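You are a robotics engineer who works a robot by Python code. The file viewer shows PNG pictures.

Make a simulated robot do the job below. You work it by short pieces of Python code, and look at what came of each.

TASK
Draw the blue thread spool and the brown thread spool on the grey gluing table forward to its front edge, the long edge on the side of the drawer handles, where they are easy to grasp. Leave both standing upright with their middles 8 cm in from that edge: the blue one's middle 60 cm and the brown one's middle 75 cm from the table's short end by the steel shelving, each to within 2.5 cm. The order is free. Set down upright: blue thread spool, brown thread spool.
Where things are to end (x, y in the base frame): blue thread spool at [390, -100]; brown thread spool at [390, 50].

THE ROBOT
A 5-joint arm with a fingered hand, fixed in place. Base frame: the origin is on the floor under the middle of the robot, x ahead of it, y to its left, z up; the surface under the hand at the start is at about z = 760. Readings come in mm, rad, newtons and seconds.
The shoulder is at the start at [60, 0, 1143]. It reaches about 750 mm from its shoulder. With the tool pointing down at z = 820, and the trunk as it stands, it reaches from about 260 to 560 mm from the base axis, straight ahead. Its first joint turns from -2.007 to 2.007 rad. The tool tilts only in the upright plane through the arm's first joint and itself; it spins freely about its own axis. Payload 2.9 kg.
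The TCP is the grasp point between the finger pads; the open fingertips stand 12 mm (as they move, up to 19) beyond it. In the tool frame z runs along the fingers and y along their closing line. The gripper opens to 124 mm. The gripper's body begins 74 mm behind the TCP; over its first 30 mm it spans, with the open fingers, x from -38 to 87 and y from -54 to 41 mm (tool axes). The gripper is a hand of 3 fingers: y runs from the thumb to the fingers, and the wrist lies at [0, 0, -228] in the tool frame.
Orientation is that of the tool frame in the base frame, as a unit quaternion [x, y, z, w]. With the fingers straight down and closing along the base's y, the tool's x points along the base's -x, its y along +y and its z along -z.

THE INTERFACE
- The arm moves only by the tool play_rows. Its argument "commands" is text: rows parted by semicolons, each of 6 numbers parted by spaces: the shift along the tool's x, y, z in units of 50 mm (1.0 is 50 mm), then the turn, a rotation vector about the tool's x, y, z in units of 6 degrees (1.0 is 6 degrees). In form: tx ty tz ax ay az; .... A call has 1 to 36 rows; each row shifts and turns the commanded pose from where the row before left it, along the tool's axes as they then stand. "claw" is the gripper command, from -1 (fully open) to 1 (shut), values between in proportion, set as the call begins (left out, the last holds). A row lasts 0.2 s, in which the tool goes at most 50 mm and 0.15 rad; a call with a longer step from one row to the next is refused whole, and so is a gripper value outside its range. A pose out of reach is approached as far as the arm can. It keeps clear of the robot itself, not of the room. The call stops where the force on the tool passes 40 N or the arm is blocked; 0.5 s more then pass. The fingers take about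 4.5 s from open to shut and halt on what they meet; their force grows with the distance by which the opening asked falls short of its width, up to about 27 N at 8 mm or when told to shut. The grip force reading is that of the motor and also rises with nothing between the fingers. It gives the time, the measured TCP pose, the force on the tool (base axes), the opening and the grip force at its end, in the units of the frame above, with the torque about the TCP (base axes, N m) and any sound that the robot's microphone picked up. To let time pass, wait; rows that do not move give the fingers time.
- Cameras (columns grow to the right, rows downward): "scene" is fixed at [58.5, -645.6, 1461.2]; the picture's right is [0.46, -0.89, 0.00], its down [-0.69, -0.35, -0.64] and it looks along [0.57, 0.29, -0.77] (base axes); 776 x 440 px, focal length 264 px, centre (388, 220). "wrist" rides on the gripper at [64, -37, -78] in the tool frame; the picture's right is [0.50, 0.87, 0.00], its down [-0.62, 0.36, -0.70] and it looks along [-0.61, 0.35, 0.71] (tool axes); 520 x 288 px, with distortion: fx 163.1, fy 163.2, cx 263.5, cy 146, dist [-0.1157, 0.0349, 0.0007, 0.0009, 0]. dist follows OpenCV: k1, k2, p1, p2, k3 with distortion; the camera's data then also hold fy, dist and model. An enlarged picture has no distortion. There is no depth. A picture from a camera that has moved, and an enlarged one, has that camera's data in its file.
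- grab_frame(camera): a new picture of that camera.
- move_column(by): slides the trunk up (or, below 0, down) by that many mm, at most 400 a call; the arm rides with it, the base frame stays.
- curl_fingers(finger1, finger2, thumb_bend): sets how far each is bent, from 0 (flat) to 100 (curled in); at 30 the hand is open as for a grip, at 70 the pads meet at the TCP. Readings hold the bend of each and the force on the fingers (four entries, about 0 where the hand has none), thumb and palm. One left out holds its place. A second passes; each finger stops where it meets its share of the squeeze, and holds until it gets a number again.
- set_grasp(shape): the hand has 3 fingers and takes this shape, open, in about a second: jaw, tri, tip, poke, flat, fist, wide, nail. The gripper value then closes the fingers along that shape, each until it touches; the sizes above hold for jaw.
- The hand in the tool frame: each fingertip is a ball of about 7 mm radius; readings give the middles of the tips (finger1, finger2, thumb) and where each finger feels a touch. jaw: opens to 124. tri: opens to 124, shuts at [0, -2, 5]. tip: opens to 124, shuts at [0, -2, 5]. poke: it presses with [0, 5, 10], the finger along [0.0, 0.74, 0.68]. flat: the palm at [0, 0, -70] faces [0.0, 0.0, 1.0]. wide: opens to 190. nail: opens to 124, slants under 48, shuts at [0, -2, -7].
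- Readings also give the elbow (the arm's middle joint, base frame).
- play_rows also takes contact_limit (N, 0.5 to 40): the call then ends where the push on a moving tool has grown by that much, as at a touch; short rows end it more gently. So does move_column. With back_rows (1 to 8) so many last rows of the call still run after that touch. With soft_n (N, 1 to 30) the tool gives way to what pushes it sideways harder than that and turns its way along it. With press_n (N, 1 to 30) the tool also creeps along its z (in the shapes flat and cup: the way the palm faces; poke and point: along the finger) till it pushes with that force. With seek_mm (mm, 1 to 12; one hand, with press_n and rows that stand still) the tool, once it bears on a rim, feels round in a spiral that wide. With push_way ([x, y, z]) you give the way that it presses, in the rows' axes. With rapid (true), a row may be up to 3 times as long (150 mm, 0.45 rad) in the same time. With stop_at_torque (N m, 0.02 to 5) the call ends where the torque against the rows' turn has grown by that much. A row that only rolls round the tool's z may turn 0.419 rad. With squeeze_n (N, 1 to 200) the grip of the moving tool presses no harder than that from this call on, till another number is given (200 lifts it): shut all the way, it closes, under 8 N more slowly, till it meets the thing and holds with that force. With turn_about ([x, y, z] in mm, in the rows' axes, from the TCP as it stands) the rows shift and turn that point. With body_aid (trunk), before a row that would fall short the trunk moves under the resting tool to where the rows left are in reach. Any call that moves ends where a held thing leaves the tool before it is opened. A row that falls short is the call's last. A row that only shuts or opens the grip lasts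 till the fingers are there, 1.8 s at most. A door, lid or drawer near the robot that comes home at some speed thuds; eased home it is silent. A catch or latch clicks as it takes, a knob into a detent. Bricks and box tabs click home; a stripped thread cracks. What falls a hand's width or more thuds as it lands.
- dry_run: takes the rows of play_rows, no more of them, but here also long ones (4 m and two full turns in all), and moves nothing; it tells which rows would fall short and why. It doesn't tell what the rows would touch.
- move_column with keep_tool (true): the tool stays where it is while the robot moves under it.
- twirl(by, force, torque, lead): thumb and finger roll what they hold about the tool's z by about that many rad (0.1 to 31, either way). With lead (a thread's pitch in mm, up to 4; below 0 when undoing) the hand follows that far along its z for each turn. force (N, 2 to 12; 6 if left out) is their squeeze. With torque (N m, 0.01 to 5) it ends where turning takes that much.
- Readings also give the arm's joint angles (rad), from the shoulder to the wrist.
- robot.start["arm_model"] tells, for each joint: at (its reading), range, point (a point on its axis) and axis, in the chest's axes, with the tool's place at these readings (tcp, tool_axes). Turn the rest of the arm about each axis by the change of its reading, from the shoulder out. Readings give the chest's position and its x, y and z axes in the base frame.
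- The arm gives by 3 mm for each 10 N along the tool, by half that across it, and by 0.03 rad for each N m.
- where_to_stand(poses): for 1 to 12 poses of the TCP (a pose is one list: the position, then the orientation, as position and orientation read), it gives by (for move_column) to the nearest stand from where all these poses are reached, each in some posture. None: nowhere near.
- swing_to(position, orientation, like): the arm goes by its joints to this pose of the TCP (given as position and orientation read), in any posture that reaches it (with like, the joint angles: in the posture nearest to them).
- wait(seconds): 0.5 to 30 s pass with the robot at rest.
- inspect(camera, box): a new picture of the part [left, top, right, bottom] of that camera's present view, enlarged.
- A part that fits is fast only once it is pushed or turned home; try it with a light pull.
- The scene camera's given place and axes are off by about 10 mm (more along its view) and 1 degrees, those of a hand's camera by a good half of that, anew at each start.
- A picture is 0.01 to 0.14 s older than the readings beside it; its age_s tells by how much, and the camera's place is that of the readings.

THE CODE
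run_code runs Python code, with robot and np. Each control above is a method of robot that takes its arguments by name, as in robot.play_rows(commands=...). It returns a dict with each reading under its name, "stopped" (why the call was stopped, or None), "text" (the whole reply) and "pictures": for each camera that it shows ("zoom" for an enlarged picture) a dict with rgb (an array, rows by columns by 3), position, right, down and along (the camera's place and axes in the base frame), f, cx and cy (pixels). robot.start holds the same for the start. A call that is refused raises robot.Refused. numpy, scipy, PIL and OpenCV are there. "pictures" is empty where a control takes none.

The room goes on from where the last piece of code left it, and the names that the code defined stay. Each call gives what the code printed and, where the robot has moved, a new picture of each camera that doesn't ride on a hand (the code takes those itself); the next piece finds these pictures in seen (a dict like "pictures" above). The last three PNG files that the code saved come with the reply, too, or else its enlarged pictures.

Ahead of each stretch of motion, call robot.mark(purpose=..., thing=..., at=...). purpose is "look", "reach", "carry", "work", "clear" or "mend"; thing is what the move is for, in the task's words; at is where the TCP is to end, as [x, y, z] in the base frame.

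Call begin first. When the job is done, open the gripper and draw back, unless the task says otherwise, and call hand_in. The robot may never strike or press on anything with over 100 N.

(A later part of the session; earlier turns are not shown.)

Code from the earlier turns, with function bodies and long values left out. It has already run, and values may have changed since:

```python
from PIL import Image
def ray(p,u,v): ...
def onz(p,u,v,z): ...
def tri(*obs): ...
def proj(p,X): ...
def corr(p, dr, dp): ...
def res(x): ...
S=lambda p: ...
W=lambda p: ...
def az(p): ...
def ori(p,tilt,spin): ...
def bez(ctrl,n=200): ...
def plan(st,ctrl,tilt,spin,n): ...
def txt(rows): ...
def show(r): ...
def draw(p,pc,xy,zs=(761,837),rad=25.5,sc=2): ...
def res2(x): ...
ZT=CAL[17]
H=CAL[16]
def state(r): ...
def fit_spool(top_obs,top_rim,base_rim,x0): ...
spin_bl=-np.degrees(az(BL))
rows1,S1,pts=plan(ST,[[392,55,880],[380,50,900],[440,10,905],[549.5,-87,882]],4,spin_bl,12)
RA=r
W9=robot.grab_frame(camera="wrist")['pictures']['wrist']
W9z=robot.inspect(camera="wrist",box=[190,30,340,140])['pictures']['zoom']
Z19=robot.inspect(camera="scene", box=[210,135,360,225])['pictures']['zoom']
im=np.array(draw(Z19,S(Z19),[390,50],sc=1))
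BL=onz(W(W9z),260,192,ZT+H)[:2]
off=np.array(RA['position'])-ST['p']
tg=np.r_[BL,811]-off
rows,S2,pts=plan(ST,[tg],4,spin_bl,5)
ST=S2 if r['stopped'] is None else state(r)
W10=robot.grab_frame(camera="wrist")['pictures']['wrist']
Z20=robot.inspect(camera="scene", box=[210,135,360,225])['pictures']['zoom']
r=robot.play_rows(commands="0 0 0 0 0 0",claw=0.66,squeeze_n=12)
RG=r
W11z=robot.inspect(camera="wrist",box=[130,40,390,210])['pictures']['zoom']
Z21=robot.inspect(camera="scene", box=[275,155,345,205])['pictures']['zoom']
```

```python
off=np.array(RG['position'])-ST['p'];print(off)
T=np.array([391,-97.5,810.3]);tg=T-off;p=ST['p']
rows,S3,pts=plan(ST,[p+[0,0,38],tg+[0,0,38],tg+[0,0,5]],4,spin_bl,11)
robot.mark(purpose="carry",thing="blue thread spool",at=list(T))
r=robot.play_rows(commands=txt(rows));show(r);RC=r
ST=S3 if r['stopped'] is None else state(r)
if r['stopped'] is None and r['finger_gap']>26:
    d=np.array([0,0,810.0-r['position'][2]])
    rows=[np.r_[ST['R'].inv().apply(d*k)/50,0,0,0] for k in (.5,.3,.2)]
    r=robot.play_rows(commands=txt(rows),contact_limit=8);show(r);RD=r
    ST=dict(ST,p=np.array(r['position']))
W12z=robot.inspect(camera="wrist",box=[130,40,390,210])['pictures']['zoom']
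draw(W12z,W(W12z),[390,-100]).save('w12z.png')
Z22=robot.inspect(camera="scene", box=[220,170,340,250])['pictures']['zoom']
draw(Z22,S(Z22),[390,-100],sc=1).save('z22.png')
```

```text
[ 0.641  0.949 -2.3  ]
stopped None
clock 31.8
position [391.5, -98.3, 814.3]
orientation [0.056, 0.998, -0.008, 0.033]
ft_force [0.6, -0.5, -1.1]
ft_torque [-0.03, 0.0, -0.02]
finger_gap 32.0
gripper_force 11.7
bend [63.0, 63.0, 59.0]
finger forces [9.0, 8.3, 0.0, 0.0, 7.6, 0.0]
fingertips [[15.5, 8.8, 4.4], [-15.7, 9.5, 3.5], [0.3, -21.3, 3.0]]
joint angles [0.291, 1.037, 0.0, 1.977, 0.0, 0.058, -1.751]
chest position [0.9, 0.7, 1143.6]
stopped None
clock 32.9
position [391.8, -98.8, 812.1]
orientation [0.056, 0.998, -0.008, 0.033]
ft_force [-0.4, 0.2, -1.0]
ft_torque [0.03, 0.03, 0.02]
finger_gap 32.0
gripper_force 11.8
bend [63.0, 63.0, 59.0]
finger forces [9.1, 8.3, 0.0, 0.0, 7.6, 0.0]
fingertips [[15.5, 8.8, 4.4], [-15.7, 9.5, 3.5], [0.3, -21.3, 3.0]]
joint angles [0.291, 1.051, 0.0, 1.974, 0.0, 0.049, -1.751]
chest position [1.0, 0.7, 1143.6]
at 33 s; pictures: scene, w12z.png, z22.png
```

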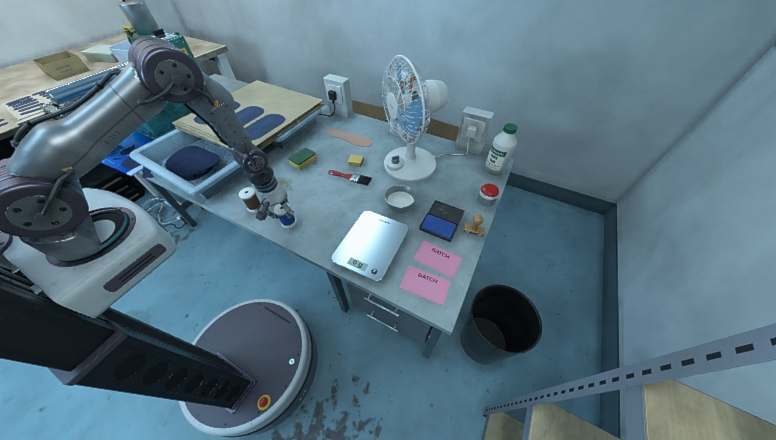

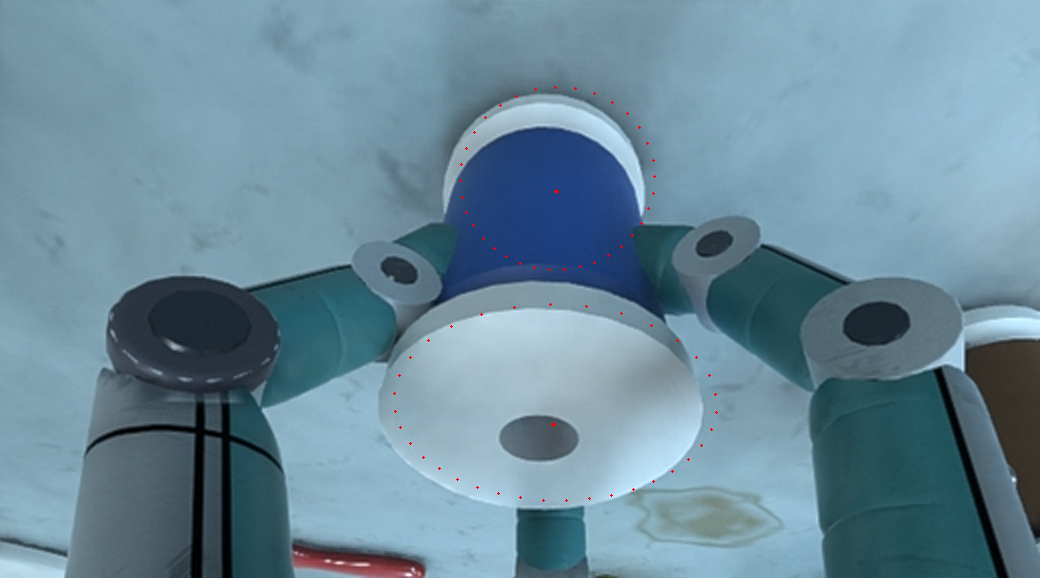

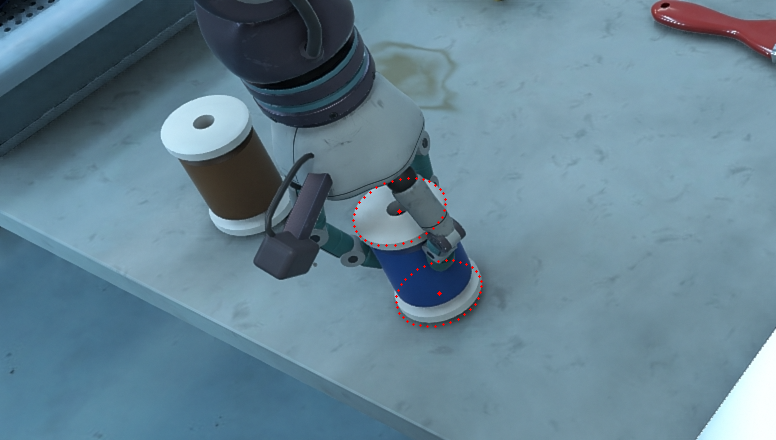

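```python
d=np.array([0,0,-2.0])
r=robot.play_rows(commands=txt([np.r_[ST['R'].inv().apply(d)/50,0,0,0]]));print(r['position'],r['ft_force'])
robot.mark(purpose="clear",thing="blue thread spool",at=[385,-98,950])
r=robot.play_rows(commands="0 0 0 0 0 0",claw=-0.5);show(r);RE=r
ST=dict(ST,p=np.array(r['position']))
if r['finger_gap']>85 and max(r['finger forces'])<0.5:
    rows,S4,pts=plan(ST,[[391,-100,880],[385,-98,950]],4,spin_bl,7)
    r=robot.play_rows(commands=txt(rows),claw=-1);show(r);ST=S4
W13=robot.grab_frame(camera="wrist")['pictures']['wrist']
im=np.array(draw(W13,W(W13),[390,-100]));Image.fromarray(im).save('w13.png')
Z23=robot.inspect(camera="scene", box=[210,170,340,250])['pictures']['zoom']
im=np.array(draw(Z23,S(Z23),[390,50],sc=1));draw(dict(Z23,rgb=im),S(Z23),[390,-100],sc=1).save('z23.png')
Z24=robot.inspect(camera="scene", box=[110,60,530,360])['pictures']['zoom'];Image.fromarray(Z24['rgb']).save('z24.png')
```

```text
[390.9, -99.4, 810.2] [-0.6, -0.2, -0.6]
stopped None
clock 35.1
position [390.9, -99.5, 810.5]
orientation [0.056, 0.998, -0.008, 0.033]
ft_force [-0.5, 0.6, -0.1]
ft_torque [0.02, -0.02, 0.0]
finger_gap 91.9
gripper_force 0.0
bend [40.0, 40.0, 41.0]
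finger forces [0.1, 0.1, 0.0, 0.0, 0.0, 0.1]
fingertips [[46.0, 25.8, 4.5], [-46.3, 27.2, 4.5], [0.0, -52.6, 4.7]]
joint angles [0.291, 1.056, 0.0, 1.972, 0.0, 0.047, -1.751]
chest position [0.9, 0.7, 1143.6]
stopped None
clock 37.2
position [385.3, -97.5, 949.2]
orientation [0.056, 0.998, -0.008, 0.033]
ft_force [-0.8, 0.7, -0.1]
ft_torque [-0.01, 0.0, -0.02]
finger_gap 123.4
gripper_force 0.1
bend [30.0, 30.0, 30.0]
finger forces [0.1, 0.0, 0.0, 0.0, 0.1, 0.0]
fingertips [[60.0, 34.0, 4.7], [-59.6, 35.0, 5.4], [-0.2, -68.8, 5.4]]
joint angles [0.291, 0.607, 0.0, 2.075, 0.0, 0.391, -1.752]
chest position [0.6, 1.3, 1143.0]
at 37 s; pictures: scene, w13.png, z23.png, z24.png
```

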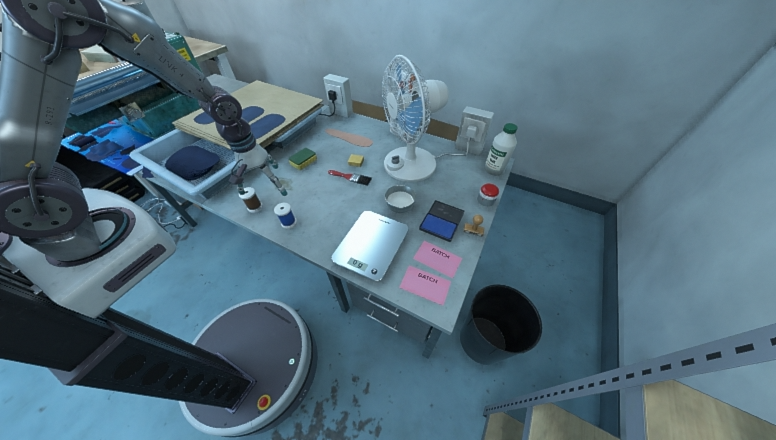

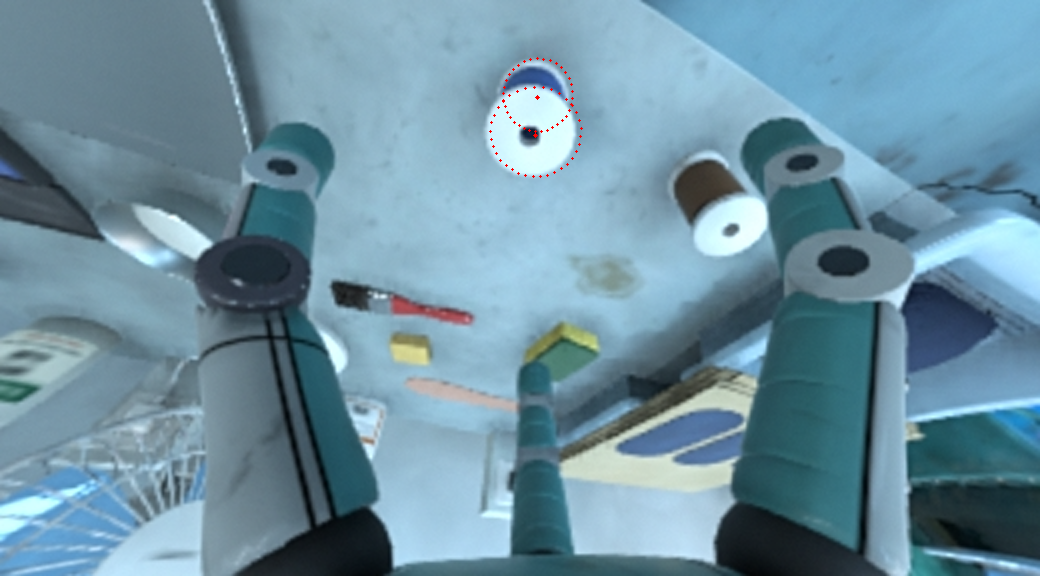

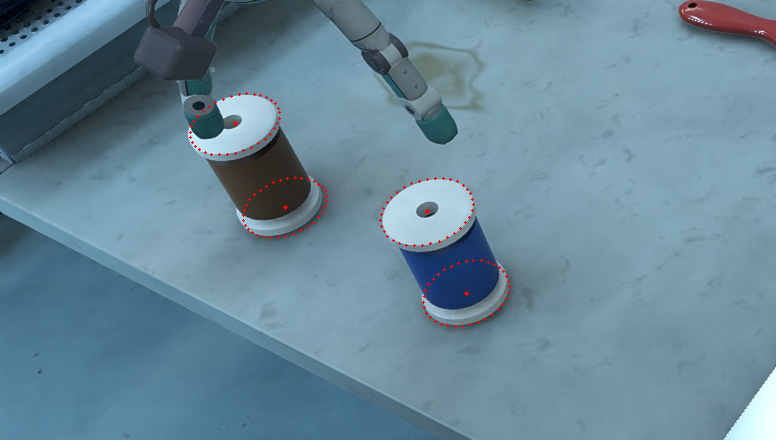

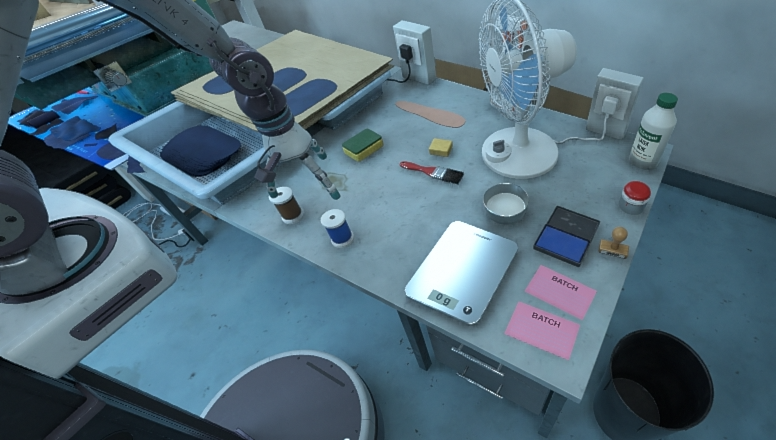

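```python
print('blue',onz(W(W13),529/2,135/2,ZT+H),onz(S(Z23),427,209,ZT+H))
print('brown',onz(W(W13),731/2,229/2,ZT+H),onz(S(Z23),231,121,ZT+H))
print('front edge',onz(W(W13),320,0,ZT),onz(W(W13),400,55,ZT),onz(S(Z23),240,324,ZT),'corner',onz(S(Z24),581,402,ZT))
```

```text
blue [ 391.334 -103.643  836.83 ] [391.387 -98.441 836.83 ]
brown [389.318  50.708 836.83 ] [390.652  54.318 836.83 ]
front edge [310.775 -65.937 760.704] [310.989  83.208 760.704] [308.614   5.346 760.704] corner [ 305.541 -700.195  760.704]
at 37 s; pictures: none, as the robot has not moved
```

Request:
hand_in()

```text
Handed in.
```

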